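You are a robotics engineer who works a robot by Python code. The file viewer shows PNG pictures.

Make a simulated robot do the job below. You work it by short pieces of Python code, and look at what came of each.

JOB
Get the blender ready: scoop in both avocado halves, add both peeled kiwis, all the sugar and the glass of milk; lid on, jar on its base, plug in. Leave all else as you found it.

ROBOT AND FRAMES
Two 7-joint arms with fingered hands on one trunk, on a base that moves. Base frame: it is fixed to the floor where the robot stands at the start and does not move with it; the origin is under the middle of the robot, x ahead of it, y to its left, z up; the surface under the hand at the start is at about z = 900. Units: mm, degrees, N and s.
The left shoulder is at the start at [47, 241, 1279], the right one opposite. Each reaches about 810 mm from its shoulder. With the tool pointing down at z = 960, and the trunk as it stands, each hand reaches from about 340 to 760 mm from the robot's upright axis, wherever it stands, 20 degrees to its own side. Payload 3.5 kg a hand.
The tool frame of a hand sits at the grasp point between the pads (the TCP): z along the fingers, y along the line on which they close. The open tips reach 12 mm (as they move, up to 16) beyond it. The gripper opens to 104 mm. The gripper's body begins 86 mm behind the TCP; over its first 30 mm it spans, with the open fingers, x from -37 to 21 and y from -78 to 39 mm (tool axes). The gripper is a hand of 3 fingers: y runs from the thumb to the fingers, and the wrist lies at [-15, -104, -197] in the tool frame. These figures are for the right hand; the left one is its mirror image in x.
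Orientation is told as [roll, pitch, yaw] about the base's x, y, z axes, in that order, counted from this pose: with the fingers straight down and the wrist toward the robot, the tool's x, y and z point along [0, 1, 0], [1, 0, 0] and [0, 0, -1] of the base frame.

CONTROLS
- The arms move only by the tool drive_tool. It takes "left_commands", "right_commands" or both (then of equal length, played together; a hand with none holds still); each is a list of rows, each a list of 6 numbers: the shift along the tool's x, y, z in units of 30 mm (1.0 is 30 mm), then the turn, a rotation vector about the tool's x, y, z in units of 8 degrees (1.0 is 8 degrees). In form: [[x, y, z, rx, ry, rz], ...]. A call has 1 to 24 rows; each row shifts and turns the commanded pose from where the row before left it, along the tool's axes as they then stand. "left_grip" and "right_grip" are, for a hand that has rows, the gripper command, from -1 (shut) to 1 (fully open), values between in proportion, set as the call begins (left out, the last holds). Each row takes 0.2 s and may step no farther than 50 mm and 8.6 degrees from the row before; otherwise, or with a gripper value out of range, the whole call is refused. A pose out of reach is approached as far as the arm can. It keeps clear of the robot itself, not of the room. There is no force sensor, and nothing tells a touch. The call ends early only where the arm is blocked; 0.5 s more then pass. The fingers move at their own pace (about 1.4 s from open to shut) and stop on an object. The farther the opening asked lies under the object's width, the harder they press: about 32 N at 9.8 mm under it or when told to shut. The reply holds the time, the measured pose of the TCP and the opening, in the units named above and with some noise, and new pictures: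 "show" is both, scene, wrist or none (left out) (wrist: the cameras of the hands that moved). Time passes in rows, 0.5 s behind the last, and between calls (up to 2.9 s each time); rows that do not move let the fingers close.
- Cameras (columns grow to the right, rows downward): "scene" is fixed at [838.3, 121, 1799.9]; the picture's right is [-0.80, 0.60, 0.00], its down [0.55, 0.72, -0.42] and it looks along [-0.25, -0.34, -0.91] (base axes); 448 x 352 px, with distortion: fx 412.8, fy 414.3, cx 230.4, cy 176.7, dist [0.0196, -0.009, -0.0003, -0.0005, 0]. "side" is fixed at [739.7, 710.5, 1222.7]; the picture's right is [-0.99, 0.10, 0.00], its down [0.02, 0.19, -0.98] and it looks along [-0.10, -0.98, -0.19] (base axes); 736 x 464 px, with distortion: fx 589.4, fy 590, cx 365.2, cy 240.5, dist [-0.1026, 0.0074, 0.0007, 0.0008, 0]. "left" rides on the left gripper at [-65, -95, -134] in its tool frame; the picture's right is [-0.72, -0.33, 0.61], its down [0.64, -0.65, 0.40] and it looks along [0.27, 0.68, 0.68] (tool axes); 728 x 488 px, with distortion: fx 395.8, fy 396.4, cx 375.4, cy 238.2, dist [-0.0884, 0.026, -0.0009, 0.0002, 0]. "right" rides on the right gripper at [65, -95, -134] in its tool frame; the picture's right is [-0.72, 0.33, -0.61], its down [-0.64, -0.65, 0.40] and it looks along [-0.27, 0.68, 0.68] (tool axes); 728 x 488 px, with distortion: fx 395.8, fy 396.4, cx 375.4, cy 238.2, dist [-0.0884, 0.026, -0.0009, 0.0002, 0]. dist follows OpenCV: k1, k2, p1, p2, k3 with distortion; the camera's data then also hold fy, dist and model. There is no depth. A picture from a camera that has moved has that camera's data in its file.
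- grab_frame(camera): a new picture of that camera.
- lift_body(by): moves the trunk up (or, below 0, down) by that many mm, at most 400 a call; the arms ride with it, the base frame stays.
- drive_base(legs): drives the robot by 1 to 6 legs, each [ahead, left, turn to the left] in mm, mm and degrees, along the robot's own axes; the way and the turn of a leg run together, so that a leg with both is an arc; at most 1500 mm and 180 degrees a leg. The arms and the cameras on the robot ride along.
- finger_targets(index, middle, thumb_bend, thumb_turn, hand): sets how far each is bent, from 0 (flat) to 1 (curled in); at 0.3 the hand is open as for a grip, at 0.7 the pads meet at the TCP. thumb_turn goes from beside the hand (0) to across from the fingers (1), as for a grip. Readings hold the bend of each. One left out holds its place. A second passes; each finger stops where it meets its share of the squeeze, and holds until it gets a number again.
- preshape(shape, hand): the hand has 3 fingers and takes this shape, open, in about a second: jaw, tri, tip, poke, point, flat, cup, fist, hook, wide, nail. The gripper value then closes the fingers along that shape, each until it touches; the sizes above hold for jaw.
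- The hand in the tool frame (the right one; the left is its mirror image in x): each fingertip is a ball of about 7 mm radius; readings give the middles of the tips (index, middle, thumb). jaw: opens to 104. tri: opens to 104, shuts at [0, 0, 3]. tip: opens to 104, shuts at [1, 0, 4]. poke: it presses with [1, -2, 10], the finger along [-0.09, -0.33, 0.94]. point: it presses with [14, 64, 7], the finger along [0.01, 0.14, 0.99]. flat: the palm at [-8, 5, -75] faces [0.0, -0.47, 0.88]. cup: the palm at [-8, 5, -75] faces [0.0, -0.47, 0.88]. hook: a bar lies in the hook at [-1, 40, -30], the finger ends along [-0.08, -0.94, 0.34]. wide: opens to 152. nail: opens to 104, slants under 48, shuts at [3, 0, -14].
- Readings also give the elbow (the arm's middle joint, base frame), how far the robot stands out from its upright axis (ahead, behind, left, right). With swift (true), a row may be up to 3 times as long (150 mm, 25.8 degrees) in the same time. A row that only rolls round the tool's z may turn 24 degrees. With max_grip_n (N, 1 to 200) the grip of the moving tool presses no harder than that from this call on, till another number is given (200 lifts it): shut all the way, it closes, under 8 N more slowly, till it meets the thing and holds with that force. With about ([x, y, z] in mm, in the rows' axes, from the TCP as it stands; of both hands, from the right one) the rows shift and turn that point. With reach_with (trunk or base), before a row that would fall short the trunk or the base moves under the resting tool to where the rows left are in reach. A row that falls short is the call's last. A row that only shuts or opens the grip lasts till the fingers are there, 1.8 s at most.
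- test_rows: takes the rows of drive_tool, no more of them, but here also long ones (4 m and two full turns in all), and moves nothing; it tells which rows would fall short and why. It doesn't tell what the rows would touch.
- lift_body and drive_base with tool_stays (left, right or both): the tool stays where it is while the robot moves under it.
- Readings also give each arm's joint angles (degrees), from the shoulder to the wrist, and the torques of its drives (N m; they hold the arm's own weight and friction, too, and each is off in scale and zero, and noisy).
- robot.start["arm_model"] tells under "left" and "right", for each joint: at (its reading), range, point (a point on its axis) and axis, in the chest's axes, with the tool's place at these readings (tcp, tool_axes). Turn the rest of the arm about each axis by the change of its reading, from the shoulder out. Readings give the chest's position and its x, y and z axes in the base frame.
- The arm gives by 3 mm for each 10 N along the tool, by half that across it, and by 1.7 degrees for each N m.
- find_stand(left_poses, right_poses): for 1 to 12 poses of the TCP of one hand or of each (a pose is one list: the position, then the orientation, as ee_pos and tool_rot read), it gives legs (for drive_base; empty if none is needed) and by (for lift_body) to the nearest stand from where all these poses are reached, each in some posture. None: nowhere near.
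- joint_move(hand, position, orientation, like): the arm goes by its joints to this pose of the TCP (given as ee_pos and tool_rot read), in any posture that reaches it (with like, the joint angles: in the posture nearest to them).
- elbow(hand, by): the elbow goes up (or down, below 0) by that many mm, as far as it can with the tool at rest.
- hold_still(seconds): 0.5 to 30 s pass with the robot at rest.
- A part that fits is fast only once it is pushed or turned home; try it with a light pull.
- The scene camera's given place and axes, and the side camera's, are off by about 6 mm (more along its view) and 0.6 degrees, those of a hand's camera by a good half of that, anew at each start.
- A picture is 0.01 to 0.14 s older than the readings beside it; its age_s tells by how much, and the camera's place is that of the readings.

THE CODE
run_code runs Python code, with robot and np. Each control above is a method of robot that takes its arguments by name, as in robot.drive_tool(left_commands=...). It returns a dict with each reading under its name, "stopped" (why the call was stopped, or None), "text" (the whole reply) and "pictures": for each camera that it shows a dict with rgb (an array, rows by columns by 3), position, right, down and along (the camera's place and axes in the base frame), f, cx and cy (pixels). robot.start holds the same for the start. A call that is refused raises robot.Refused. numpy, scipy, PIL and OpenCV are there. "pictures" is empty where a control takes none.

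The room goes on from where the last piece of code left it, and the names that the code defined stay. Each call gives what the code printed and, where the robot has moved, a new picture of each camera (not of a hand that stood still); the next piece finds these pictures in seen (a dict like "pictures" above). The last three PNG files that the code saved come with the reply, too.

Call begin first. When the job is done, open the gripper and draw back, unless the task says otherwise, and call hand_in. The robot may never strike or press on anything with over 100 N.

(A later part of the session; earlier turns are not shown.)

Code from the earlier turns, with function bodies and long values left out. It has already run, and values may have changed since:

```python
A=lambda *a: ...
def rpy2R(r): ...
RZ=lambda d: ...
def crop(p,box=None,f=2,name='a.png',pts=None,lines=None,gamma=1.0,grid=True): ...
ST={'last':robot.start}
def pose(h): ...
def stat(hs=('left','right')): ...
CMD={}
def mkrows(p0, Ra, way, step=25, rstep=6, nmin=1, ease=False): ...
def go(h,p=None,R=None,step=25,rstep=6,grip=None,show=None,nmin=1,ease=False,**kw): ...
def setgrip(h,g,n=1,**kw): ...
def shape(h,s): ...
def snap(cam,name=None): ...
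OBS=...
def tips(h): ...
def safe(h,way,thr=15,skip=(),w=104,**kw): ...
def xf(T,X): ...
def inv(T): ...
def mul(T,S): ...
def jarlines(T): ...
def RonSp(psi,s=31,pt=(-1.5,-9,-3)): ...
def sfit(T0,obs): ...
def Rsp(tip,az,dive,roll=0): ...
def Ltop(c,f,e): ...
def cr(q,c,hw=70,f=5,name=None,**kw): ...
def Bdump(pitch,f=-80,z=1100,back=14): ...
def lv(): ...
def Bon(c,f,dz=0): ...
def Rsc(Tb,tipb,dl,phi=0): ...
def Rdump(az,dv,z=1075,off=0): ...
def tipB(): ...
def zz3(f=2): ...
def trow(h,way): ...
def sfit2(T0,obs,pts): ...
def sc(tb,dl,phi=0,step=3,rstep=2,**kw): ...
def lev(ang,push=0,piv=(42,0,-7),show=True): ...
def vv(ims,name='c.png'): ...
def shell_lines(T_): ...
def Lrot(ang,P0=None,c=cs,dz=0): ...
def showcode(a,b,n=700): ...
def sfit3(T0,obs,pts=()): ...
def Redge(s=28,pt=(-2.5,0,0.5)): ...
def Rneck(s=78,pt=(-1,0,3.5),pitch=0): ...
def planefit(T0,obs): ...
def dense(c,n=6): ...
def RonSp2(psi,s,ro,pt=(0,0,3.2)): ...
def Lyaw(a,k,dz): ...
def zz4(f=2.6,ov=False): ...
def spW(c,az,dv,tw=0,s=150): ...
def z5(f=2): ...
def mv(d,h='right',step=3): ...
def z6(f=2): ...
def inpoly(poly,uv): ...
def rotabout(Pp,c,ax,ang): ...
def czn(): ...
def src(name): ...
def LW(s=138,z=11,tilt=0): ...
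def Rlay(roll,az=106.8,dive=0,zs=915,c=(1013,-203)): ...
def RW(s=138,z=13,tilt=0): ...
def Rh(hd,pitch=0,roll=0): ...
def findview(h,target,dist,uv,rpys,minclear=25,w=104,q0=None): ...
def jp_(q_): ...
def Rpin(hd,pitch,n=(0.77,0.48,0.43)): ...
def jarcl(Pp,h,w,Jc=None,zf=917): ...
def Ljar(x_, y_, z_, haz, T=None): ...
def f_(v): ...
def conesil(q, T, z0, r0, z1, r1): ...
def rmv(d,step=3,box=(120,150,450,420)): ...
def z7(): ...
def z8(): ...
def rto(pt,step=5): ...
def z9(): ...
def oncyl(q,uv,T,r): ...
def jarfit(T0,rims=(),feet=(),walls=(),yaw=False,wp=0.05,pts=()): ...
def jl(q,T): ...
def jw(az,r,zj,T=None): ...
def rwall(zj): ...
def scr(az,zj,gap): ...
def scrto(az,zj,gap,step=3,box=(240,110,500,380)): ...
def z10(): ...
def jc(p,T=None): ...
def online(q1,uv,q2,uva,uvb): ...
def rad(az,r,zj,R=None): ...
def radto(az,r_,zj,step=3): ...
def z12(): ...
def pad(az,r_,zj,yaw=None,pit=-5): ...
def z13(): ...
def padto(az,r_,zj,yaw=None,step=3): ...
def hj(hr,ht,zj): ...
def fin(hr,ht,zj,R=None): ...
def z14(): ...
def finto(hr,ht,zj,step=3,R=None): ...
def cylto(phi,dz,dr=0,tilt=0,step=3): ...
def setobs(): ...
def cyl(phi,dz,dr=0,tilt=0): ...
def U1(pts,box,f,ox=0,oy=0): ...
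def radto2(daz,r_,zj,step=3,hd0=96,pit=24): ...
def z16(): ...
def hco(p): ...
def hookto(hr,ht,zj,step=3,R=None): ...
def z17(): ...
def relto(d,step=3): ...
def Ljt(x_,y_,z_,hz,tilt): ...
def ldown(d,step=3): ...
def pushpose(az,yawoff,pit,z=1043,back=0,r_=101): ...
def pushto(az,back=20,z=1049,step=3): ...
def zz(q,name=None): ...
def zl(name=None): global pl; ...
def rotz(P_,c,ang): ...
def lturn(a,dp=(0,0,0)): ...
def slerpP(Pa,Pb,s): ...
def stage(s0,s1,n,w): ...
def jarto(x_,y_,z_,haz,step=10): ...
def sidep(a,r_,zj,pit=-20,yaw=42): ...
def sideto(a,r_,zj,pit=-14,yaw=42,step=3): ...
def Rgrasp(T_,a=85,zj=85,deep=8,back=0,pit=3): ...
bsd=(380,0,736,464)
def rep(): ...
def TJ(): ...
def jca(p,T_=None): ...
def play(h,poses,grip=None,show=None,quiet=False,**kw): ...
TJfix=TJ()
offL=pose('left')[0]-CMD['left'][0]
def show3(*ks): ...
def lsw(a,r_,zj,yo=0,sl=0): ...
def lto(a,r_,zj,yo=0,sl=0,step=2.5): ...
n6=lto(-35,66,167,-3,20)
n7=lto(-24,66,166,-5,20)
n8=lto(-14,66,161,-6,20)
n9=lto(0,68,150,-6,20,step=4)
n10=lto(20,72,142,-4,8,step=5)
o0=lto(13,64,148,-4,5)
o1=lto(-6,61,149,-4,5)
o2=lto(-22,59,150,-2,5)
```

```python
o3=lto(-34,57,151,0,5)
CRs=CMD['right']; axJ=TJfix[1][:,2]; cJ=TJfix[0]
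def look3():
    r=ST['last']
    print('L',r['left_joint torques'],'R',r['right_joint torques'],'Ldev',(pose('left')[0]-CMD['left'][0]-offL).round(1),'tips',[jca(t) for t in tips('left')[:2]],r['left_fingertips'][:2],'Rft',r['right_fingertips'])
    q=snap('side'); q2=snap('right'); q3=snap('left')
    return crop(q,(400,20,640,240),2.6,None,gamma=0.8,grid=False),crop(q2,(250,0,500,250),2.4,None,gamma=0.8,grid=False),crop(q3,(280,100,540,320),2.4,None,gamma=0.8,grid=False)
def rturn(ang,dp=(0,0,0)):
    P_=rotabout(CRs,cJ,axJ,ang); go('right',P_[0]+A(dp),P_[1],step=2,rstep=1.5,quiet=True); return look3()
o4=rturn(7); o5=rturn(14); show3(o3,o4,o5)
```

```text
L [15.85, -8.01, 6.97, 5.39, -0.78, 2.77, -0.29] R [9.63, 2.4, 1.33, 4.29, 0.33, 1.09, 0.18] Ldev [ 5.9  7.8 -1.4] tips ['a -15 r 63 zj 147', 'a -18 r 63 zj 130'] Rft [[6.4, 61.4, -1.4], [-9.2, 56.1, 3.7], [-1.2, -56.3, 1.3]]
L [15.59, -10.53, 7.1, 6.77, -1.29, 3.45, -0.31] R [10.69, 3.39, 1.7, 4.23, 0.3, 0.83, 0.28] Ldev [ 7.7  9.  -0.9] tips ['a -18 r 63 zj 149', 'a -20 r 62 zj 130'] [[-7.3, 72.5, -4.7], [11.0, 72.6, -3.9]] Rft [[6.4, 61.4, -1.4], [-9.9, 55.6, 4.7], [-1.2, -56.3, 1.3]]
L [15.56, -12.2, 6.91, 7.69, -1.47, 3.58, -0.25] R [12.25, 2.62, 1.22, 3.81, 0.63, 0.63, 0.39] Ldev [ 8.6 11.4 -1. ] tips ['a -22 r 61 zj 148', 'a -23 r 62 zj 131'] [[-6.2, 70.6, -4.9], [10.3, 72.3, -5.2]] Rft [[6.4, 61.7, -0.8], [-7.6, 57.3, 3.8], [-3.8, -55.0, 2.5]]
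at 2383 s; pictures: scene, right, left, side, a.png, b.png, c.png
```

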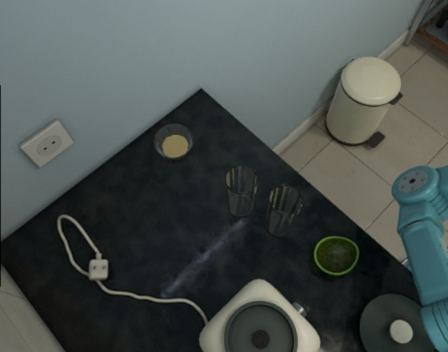

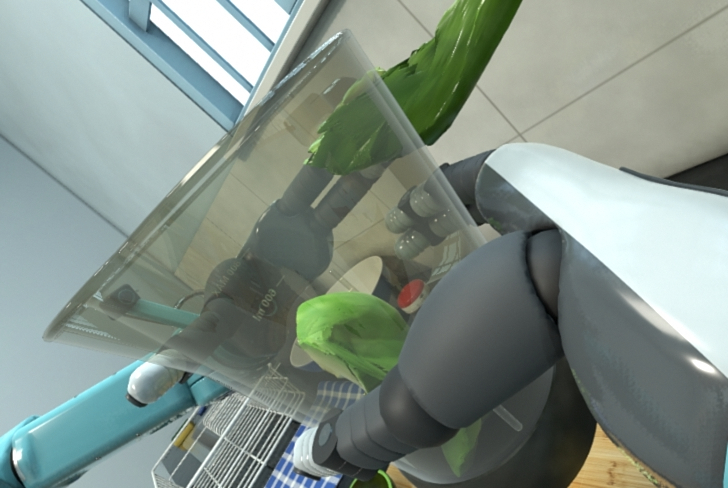

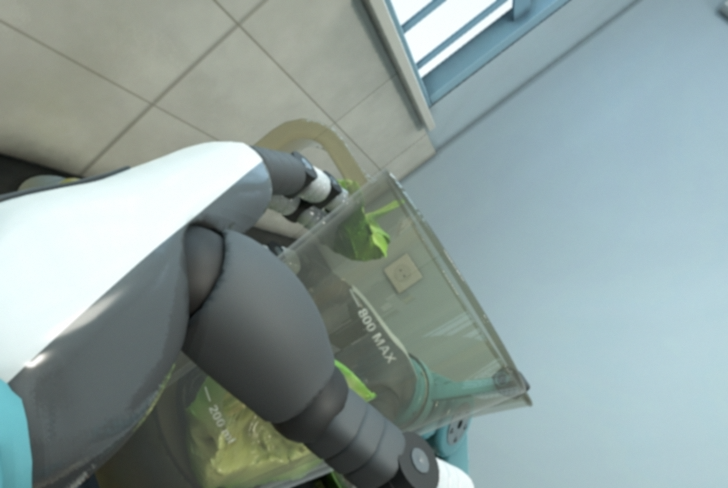

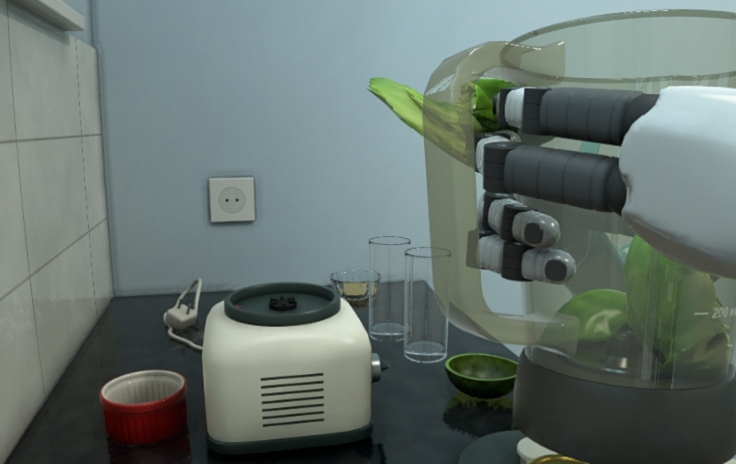

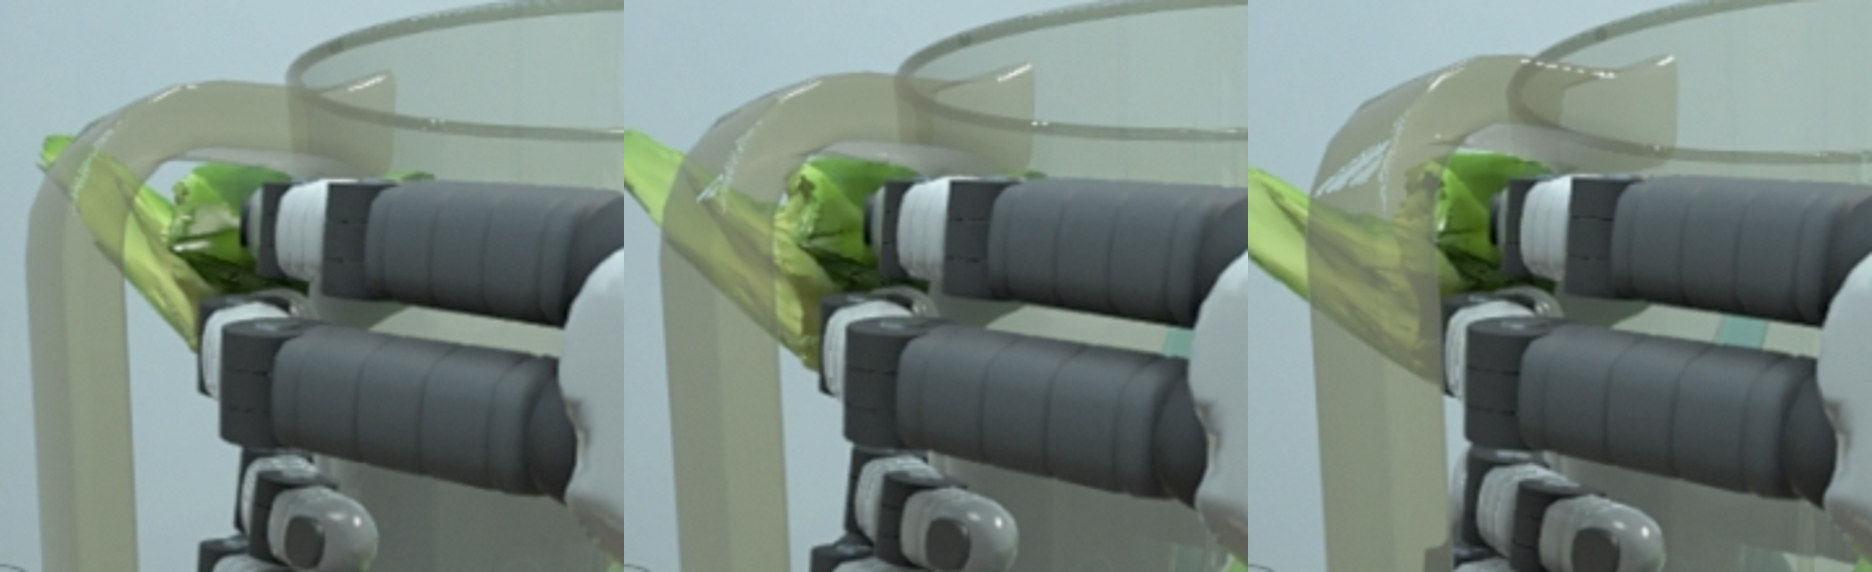

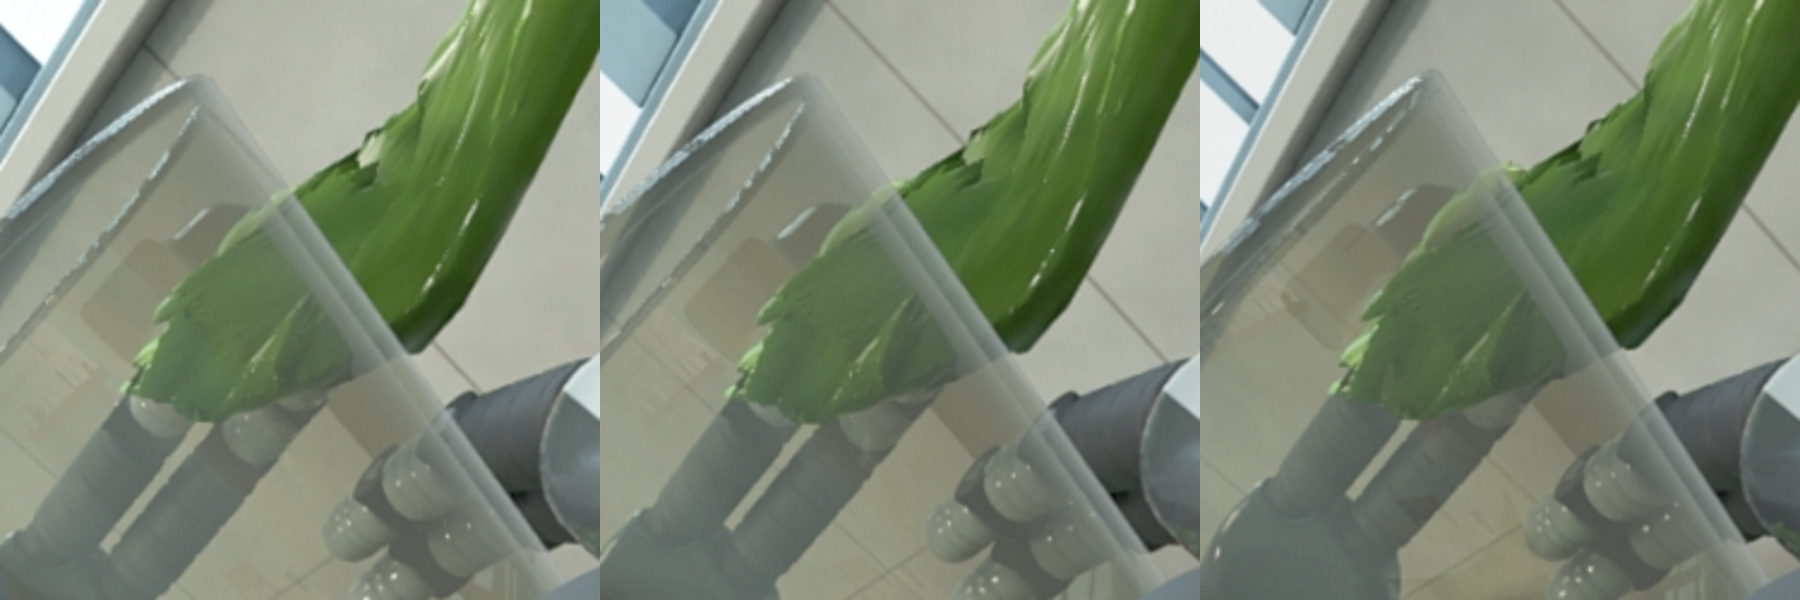

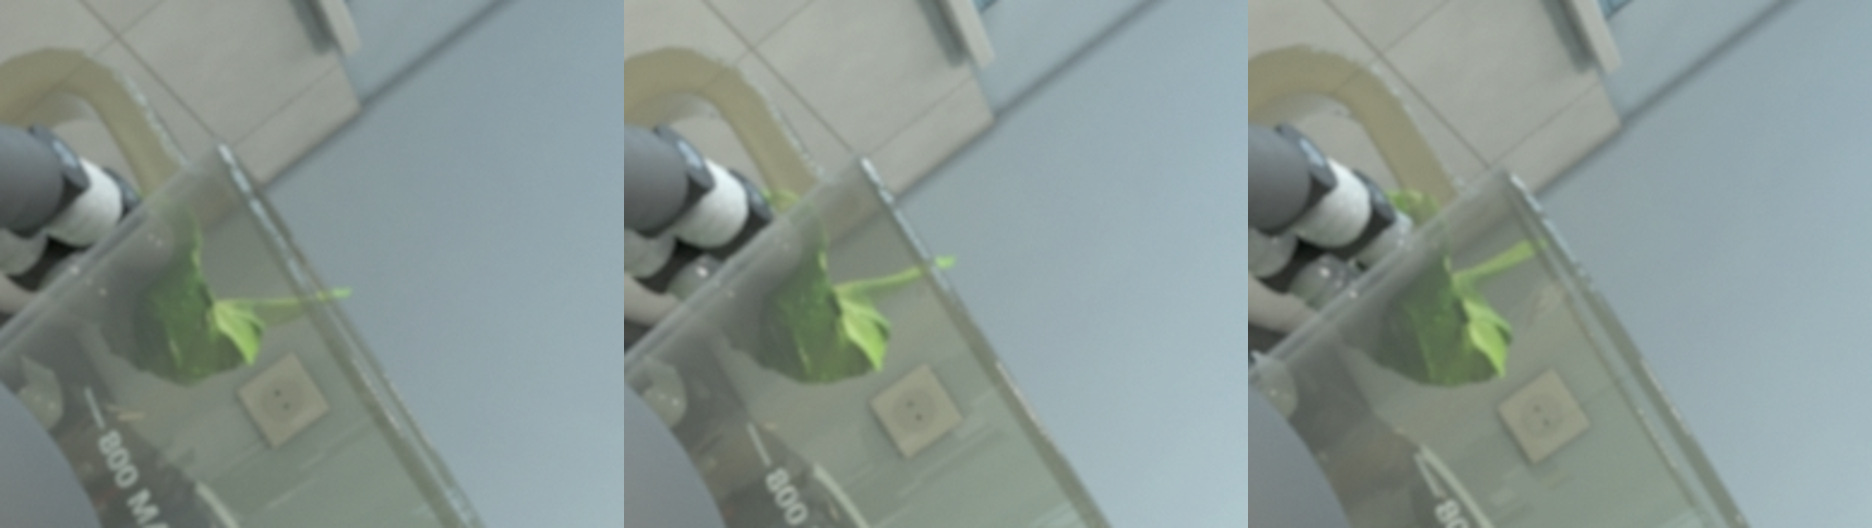

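```python
o6=rturn(0); o7=lto(-10,63,148,-2,5,step=4); o8=lto(22,74,143,0,0,step=5)
p,R=CMD['left']; go('left',p-R[:,2]*100+A(0,0,20),R,step=10); rep()
pr=snap('right'); ps=snap('side'); pl=snap('left')
crop(pr,(0,0,640,488),2,'a.png',gamma=0.8,lines=jarlines(TJ())); crop(ps,bsd,2.5,'b.png',gamma=0.8,lines=jarlines(TJ()))
```

```text
L [16.01, -7.53, 6.5, 4.78, -0.79, 3.04, -0.26] R [9.9, 3.16, 2.32, 3.22, 0.07, 1.31, 0.26] Ldev [ 5.3  5.5 -1.5] tips ['a -18 r 61 zj 147', 'a -22 r 61 zj 130'] [[-5.7, 71.8, -5.2], [10.8, 72.4, -3.6]] Rft [[6.4, 61.7, -0.8], [-9.0, 56.8, 3.4], [-3.8, -55.0, 2.5]]
L [13.81, -1.34, 6.29, 2.88, -0.08, 0.92, -0.16] R [11.26, 3.91, 4.53, 5.32, 0.24, 2.22, 0.18] Ldev [-0.8  1.  -0.9] tips ['a -8 r 60 zj 146', 'a -10 r 62 zj 131'] Rft [[5.2, 62.3, -1.1], [-10.7, 57.2, 4.3], [-4.9, -53.2, 1.3]]
L [10.75, -4.56, 3.05, 4.25, -0.41, 0.73, -0.09] R [9.97, 3.39, 3.53, 6.92, 0.32, 2.06, -0.05] Ldev [-0.9 -1.3 -0.3] tips ['a 24 r 71 zj 141', 'a 21 r 72 zj 125'] Rft [[4.4, 63.1, -1.7], [-8.6, 59.0, 4.2], [-4.9, -53.2, 1.3]]
left at [ 541.9  554.5 1229.2] [-92.1   2.1  32.1] w 131.0 err [-0.45  0.33  0.25] [-0.08 -0.48 -0.96]
R 101.9 [[4.8, 62.7, -1.8], [-8.6, 58.2, 4.5], [-6.2, -54.2, 1.6]] [10.42, 3.58, 4.21, 5.87, 0.28, 2.19, 0.13] | L 131.0 [[-5.4, 71.0, -6.6], [11.2, 71.4, -4.0], [0.0, -72.7, -5.4]] [11.31, -1.54, 4.11, 3.05]
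at 2394 s; pictures: scene, right, left, side, a.png, b.png
```

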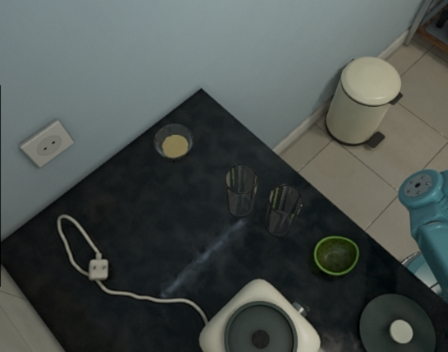

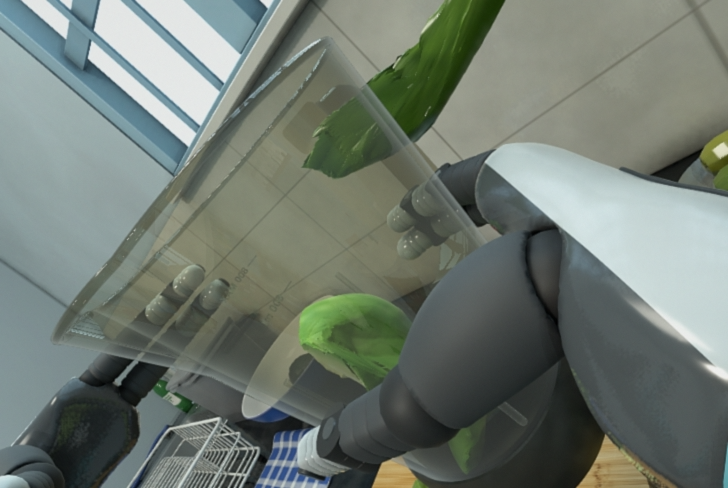

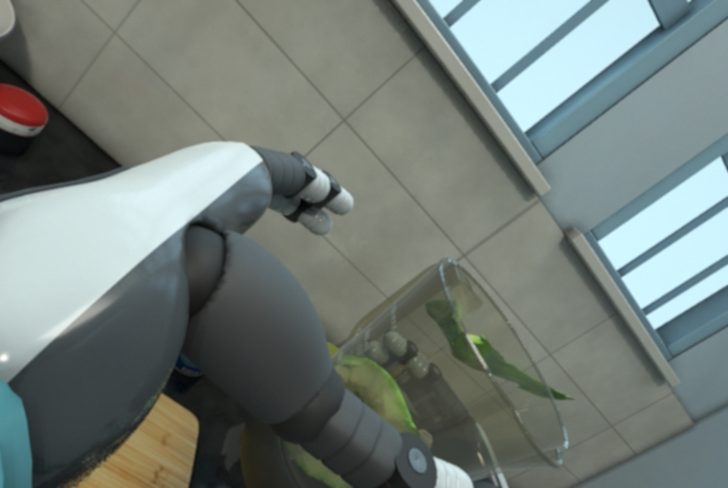

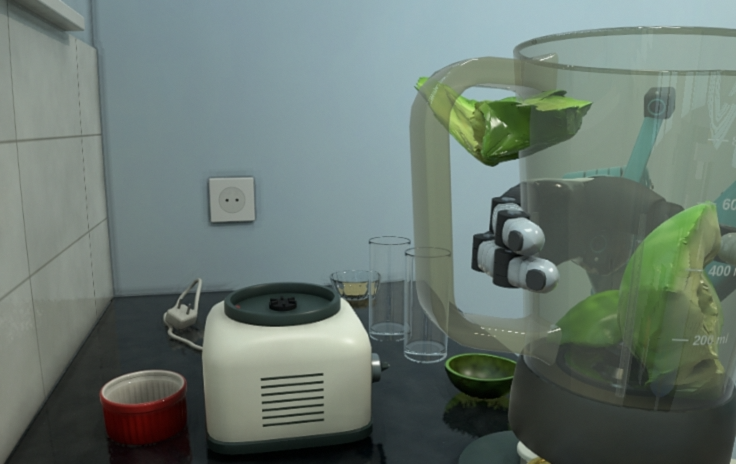

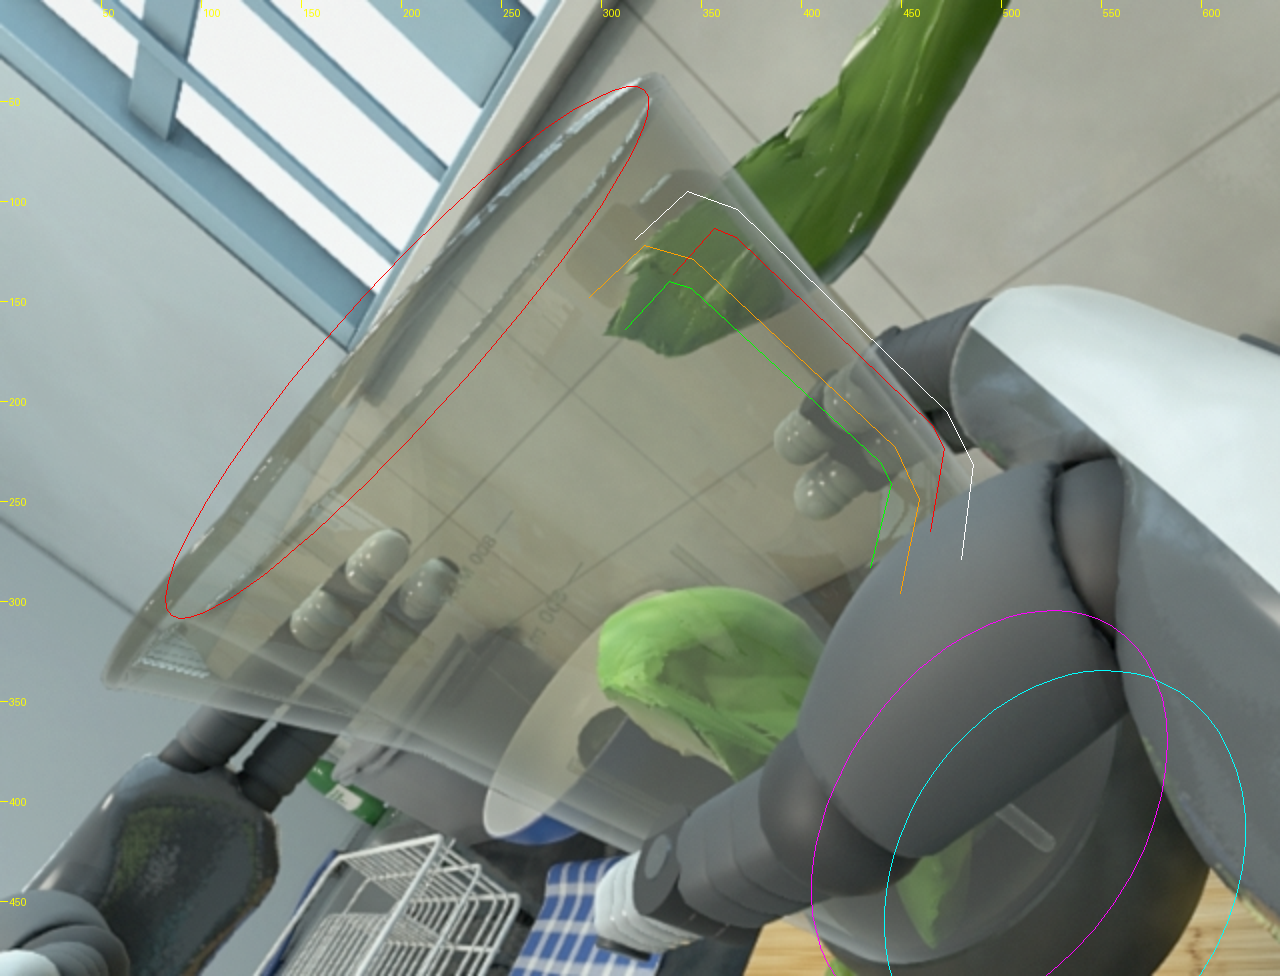

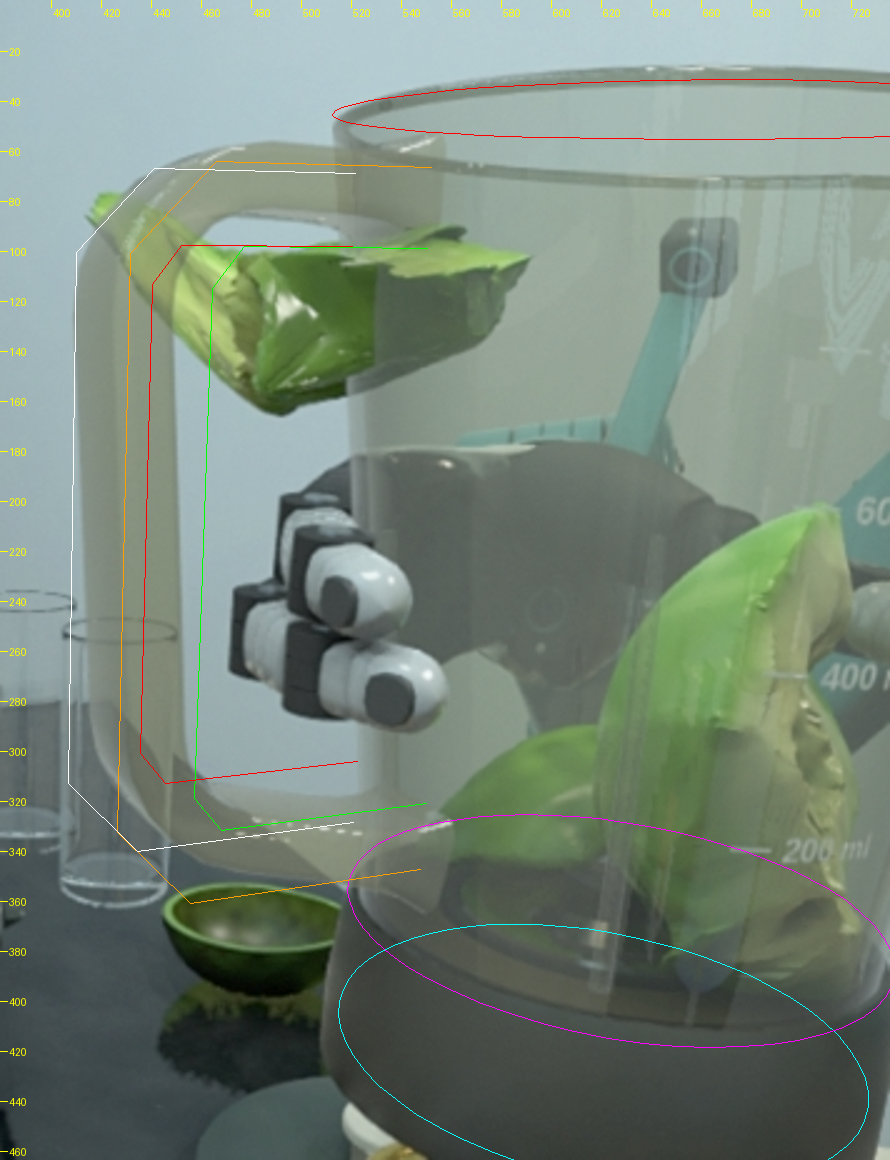

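```python
Tn=TJ(); Tn=rotabout(Tn,xf(Tn,A(0,0,88))[0],A(1,0.15,0),4); JinR=mul(inv(pose('right')),Tn)
def Rjar(x_,y_,z_,haz): return mul((A(x_,y_,z_),RZ(haz-180)),inv(JinR))
def setobsR():
    T_=TJ(); c=xf(T_,A(0,0,100))[0]; h_=xf(T_,A(-100,0,100))[0]
    OBS['jar']=(c[0],c[1],66,T_[0][2]+175); OBS['jarh']=(h_[0],h_[1],16,T_[0][2]+165)
P_=Rjar(610,460,1040,15); print(trow('right',[P_])); go('right',*P_,step=8); setobsR(); stat('right')
p,R=CMD['left']
Pd=(A(610,500,1330),rpy2R([0,0,-20]))
way=[(p+A(-20,30,90),R),(A(560,560,1350),slerpP((p,R),Pd,0.5)[1]),Pd]
print(trow('left',mkrows(p,R,way,60,12)))
safe('left',way,thr=15,w=131,step=20); shape('left','nail'); setgrip('left',46/52-1,4,max_grip_n=200); stat(); print(ST['last']['left_fingertips'],ST['last']['left_bend'])
pl=snap('left'); ps=snap('side'); pr=snap('right')
crop(pl,None,2,'a.png',gamma=0.8,lines=jarlines(TJ())); crop(ps,bsd,2.5,'b.png',gamma=0.8,lines=jarlines(TJ()))
```

```text
every row is in reach
right fingertips at the last pose, as now bent (base frame): [[669.0, 479.0, 1139.0], [663.0, 482.0, 1124.0], [553.0, 463.0, 1125.0]]
right at [ 607.9  468.9 1132.1] [88.1 -1.1  9.1] w 101.9 err [ 3.28 -0.19  2.21] [ 0.01  0.39 -0.41]
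right [607.9, 468.9, 1132.1] [88.1, -1.1, 9.1] w 101.9 q [17.6, 41.7, -12.3, 115.4, 80.4, -26.7, 57.5] elb [340.0, 76.1, 1034.4]
t 2395.8 base [68.9, 440.2, 20.3] chest [100.6, 453.2, 1255.8]
every row is in reach
left fingertips at the last pose, as now bent (base frame): [[672.0, 469.0, 1338.0], [679.0, 484.0, 1336.0], [541.0, 525.0, 1337.0]]
left at [ 609.3  498.5 1331.2] [  0.4  -0.3 -20.6] w 131.0 err [-0.7 -1.5  1.2] [ 0.27 -0.42 -0.6 ]
left at [ 609.5  498.7 1331.1] [  0.4  -0.3 -20.6] w 45.9 err [-0.5 -1.3  1.1] [ 0.27 -0.42 -0.6 ]
left [609.5, 498.7, 1331.1] [0.4, -0.3, -20.6] w 45.9 q [121.9, -14.1, -68.4, 38.1, 84.7, -83.0, 15.7] elb [307.5, 680.9, 1389.5]
right [606.4, 470.7, 1131.7] [88.1, -1.1, 9.1] w 101.8 q [17.6, 41.6, -12.4, 115.5, 80.1, -26.7, 57.7] elb [340.1, 78.8, 1034.8]
t 2403.7 base [68.9, 440.2, 20.3] chest [100.7, 453.2, 1255.8]
[[-0.8, 30.7, -14.1], [9.3, -4.1, -47.4], [-0.7, -31.1, -13.9]] [0.61, 0.93, 0.39, 1.0]
at 2404 s; pictures: scene, right, left, side, a.png, b.png
```

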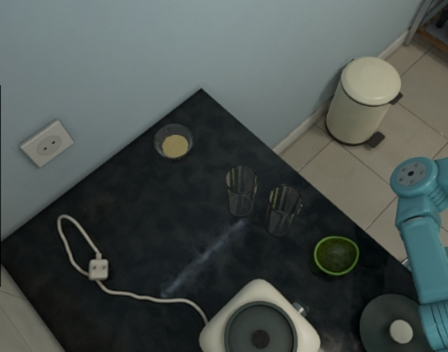

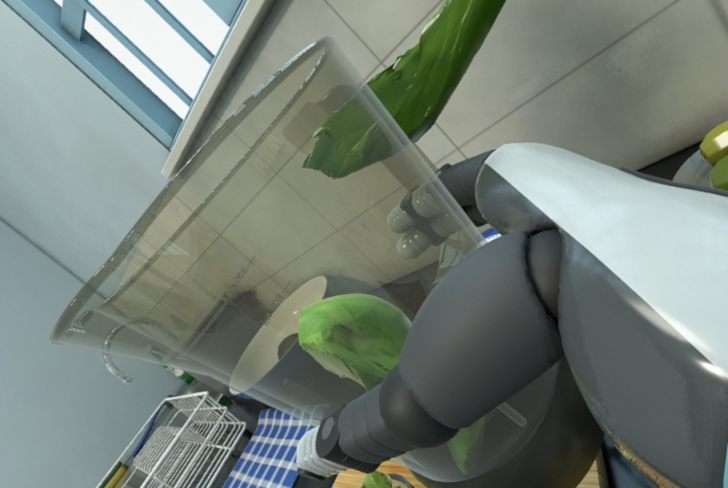

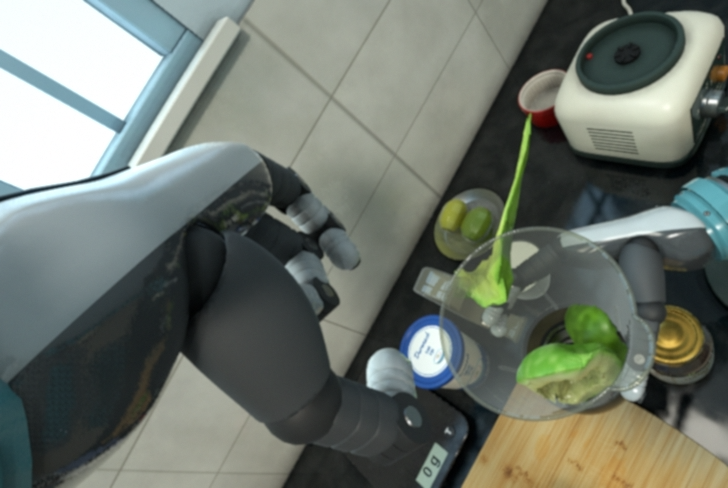

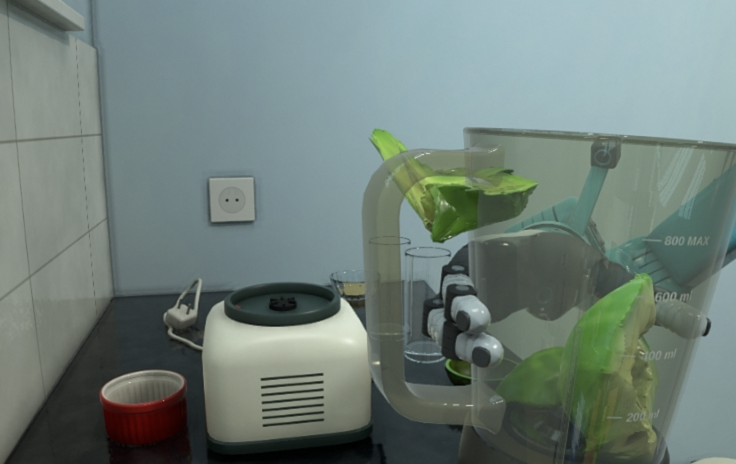

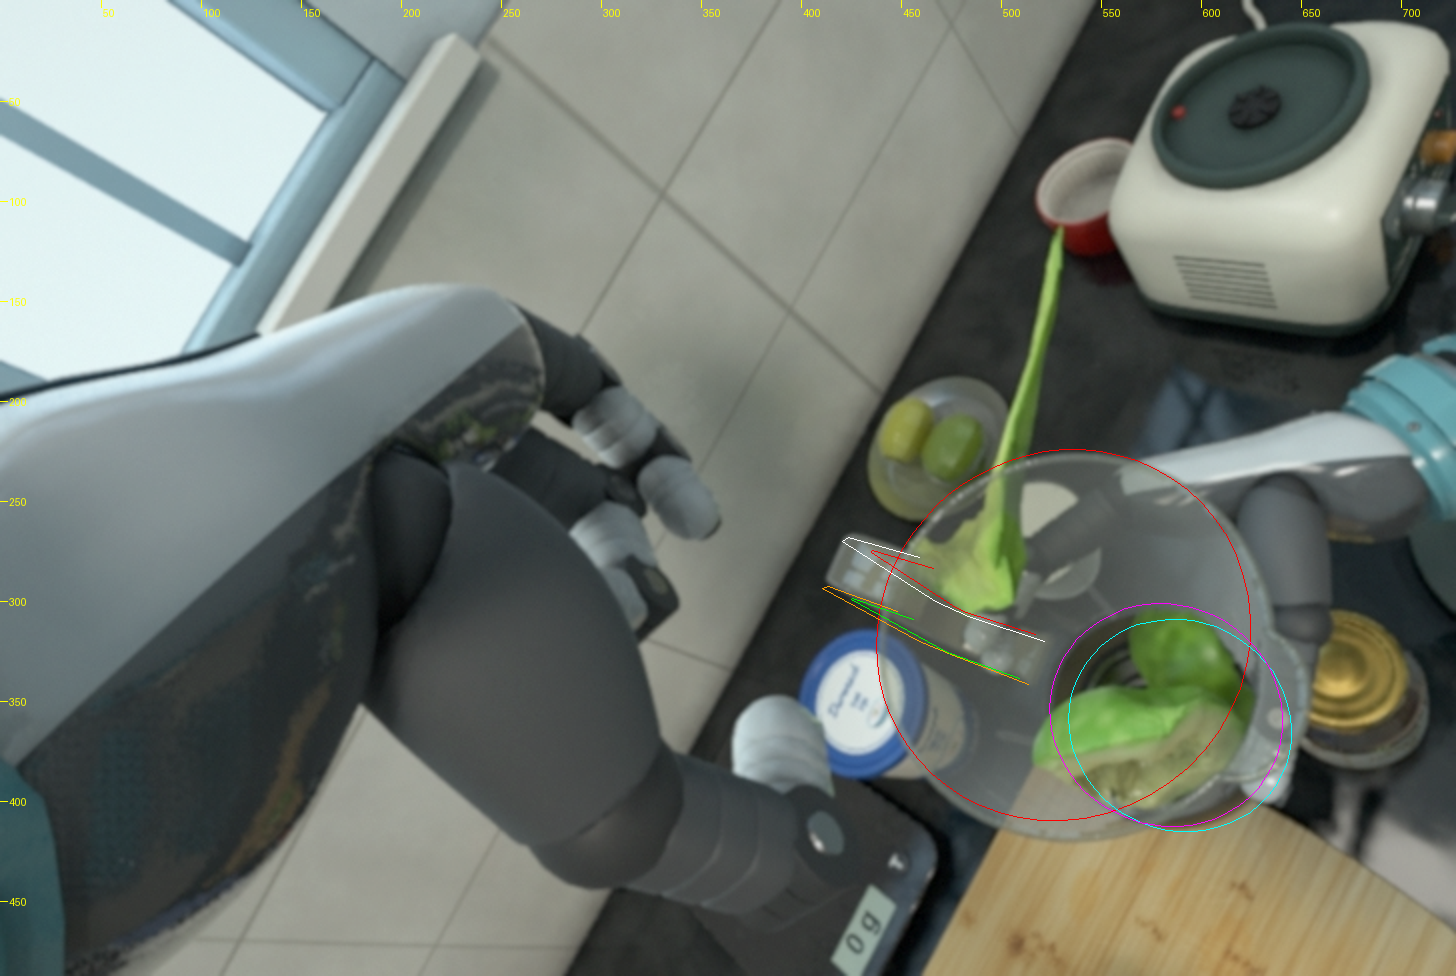

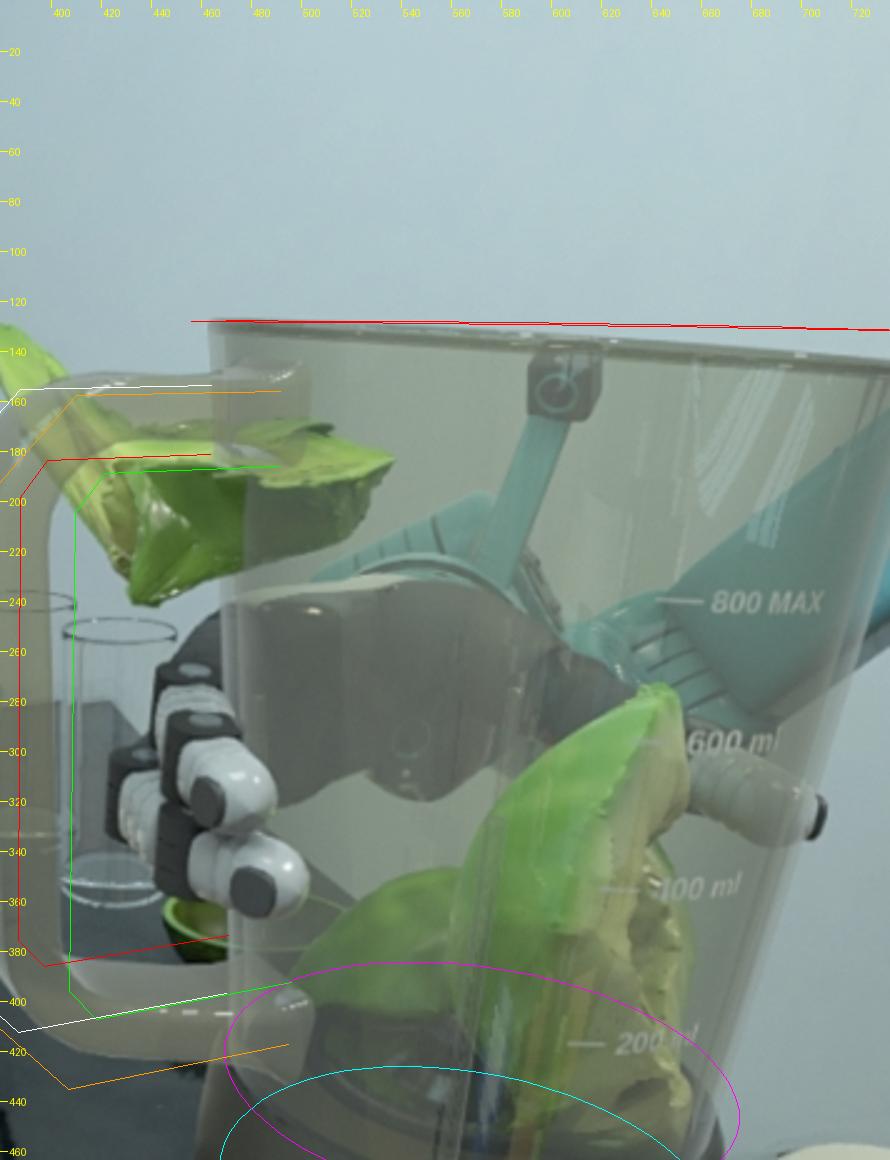

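```python
for n in ['jarfit','jarlines','jca','TJ','look3','show3','crop','safe','trim','go','gow','play','setgrip']:
    try:
        print(src(n) or '')
    except Exception as e:
        print(n,e)
```

```text
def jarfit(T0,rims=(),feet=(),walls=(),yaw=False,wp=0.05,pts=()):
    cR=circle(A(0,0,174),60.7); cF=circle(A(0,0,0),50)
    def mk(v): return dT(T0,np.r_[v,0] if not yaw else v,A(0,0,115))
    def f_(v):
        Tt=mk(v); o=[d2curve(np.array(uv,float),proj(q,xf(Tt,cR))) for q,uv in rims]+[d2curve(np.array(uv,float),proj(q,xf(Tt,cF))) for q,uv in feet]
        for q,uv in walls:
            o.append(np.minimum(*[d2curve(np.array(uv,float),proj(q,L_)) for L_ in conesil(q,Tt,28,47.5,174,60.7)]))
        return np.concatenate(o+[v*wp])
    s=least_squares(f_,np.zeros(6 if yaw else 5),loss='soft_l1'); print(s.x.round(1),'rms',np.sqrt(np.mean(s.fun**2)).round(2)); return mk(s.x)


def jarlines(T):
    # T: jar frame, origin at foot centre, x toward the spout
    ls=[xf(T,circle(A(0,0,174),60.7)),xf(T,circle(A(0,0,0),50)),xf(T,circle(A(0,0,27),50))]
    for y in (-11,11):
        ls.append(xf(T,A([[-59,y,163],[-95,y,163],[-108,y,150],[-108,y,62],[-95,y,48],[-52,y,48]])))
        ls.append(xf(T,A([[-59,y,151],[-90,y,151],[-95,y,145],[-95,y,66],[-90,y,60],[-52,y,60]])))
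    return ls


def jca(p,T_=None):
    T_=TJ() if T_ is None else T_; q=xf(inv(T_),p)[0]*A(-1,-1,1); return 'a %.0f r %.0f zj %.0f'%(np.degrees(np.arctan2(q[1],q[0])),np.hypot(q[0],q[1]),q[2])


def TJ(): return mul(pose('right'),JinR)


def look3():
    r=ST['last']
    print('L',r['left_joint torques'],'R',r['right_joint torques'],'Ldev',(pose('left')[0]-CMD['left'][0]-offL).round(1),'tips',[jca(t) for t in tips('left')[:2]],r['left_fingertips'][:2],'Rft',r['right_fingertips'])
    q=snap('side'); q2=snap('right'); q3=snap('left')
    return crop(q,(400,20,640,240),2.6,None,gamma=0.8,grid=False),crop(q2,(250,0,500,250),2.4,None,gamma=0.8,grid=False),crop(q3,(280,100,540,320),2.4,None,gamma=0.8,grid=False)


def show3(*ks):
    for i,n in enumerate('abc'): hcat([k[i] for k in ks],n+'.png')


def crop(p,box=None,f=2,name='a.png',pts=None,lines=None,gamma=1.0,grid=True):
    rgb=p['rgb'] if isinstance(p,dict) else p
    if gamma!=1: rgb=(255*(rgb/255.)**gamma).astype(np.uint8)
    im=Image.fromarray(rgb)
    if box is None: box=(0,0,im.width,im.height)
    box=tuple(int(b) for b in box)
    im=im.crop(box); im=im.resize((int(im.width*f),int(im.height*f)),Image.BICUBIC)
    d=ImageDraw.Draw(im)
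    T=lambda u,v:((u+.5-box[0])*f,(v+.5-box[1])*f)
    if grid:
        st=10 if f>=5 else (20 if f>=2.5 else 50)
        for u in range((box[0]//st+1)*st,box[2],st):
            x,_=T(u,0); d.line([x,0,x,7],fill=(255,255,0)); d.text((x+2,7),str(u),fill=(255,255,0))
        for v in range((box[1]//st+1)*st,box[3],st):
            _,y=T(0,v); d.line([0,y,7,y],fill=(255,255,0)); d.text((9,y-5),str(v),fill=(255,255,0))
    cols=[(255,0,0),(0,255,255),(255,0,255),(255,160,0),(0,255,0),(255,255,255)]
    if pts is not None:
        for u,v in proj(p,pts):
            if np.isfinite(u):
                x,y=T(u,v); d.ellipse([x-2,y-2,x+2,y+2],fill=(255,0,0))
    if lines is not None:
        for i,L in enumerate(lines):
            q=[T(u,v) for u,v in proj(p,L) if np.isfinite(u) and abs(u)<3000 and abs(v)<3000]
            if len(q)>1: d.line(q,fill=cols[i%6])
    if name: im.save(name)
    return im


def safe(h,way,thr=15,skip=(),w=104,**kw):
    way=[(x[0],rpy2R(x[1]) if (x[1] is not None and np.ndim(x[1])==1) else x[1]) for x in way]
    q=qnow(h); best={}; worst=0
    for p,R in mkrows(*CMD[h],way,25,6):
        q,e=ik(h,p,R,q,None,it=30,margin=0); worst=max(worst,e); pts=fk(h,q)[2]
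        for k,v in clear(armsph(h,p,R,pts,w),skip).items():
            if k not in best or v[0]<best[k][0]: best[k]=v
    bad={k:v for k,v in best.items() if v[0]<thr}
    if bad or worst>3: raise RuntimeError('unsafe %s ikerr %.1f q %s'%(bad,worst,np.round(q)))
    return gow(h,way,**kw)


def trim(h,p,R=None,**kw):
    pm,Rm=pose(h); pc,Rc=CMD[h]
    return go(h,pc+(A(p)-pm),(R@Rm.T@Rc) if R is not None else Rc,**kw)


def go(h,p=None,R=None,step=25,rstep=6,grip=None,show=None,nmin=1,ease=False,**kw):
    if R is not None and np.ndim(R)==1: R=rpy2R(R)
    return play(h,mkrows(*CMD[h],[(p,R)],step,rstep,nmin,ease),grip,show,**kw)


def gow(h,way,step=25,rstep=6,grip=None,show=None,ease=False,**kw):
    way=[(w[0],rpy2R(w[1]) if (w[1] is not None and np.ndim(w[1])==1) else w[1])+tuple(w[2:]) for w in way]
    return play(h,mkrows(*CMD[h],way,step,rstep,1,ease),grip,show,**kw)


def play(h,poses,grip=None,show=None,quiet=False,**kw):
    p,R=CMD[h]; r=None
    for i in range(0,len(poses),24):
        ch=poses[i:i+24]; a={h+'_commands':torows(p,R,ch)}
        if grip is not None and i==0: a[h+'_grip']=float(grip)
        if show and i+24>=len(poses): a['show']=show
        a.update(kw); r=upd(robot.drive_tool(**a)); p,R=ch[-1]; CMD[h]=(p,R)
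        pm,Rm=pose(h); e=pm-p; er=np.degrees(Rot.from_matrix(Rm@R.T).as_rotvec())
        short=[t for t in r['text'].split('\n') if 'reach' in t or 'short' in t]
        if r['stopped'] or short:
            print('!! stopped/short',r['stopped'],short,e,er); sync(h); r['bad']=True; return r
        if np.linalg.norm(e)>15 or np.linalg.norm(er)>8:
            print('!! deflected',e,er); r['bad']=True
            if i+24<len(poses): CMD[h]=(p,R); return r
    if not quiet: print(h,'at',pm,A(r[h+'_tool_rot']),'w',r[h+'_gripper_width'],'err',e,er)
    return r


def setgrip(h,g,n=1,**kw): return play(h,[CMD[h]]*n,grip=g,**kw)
at 2404 s; pictures: none, as the robot has not moved
```

```python
pl=snap('left'); pr=snap('right'); ps=snap('side'); pc_=snap('scene')
T_=TJ()
crop(pl,None,1.6,'a.png',lines=jarlines(T_),gamma=0.8)
crop(pr,None,1.6,'b.png',lines=jarlines(T_),gamma=0.8)
crop(ps,(380,0,736,260),3,'c.png',lines=jarlines(T_),gamma=0.8)
print(pose('left'),pose('right'),T_)
```

```text
(array([ 609.5,  498.7, 1331.1]), array([[ 0.35,  0.94,  0.01],
       [ 0.94, -0.35,  0.  ],
       [ 0.01,  0.01, -1.  ]])) (array([ 606.4,  470.7, 1131.7]), array([[-0.02,  0.99, -0.16],
       [ 0.03,  0.16,  0.99],
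       [ 1.  ,  0.02, -0.03]])) (array([ 611.1 ,  461.6 , 1041.77]), array([[-0.97,  0.25,  0.01],
       [-0.25, -0.97, -0.  ],
       [ 0.01, -0.  ,  1.  ]]))
at 2404 s; pictures: a.png, b.png, c.png
```

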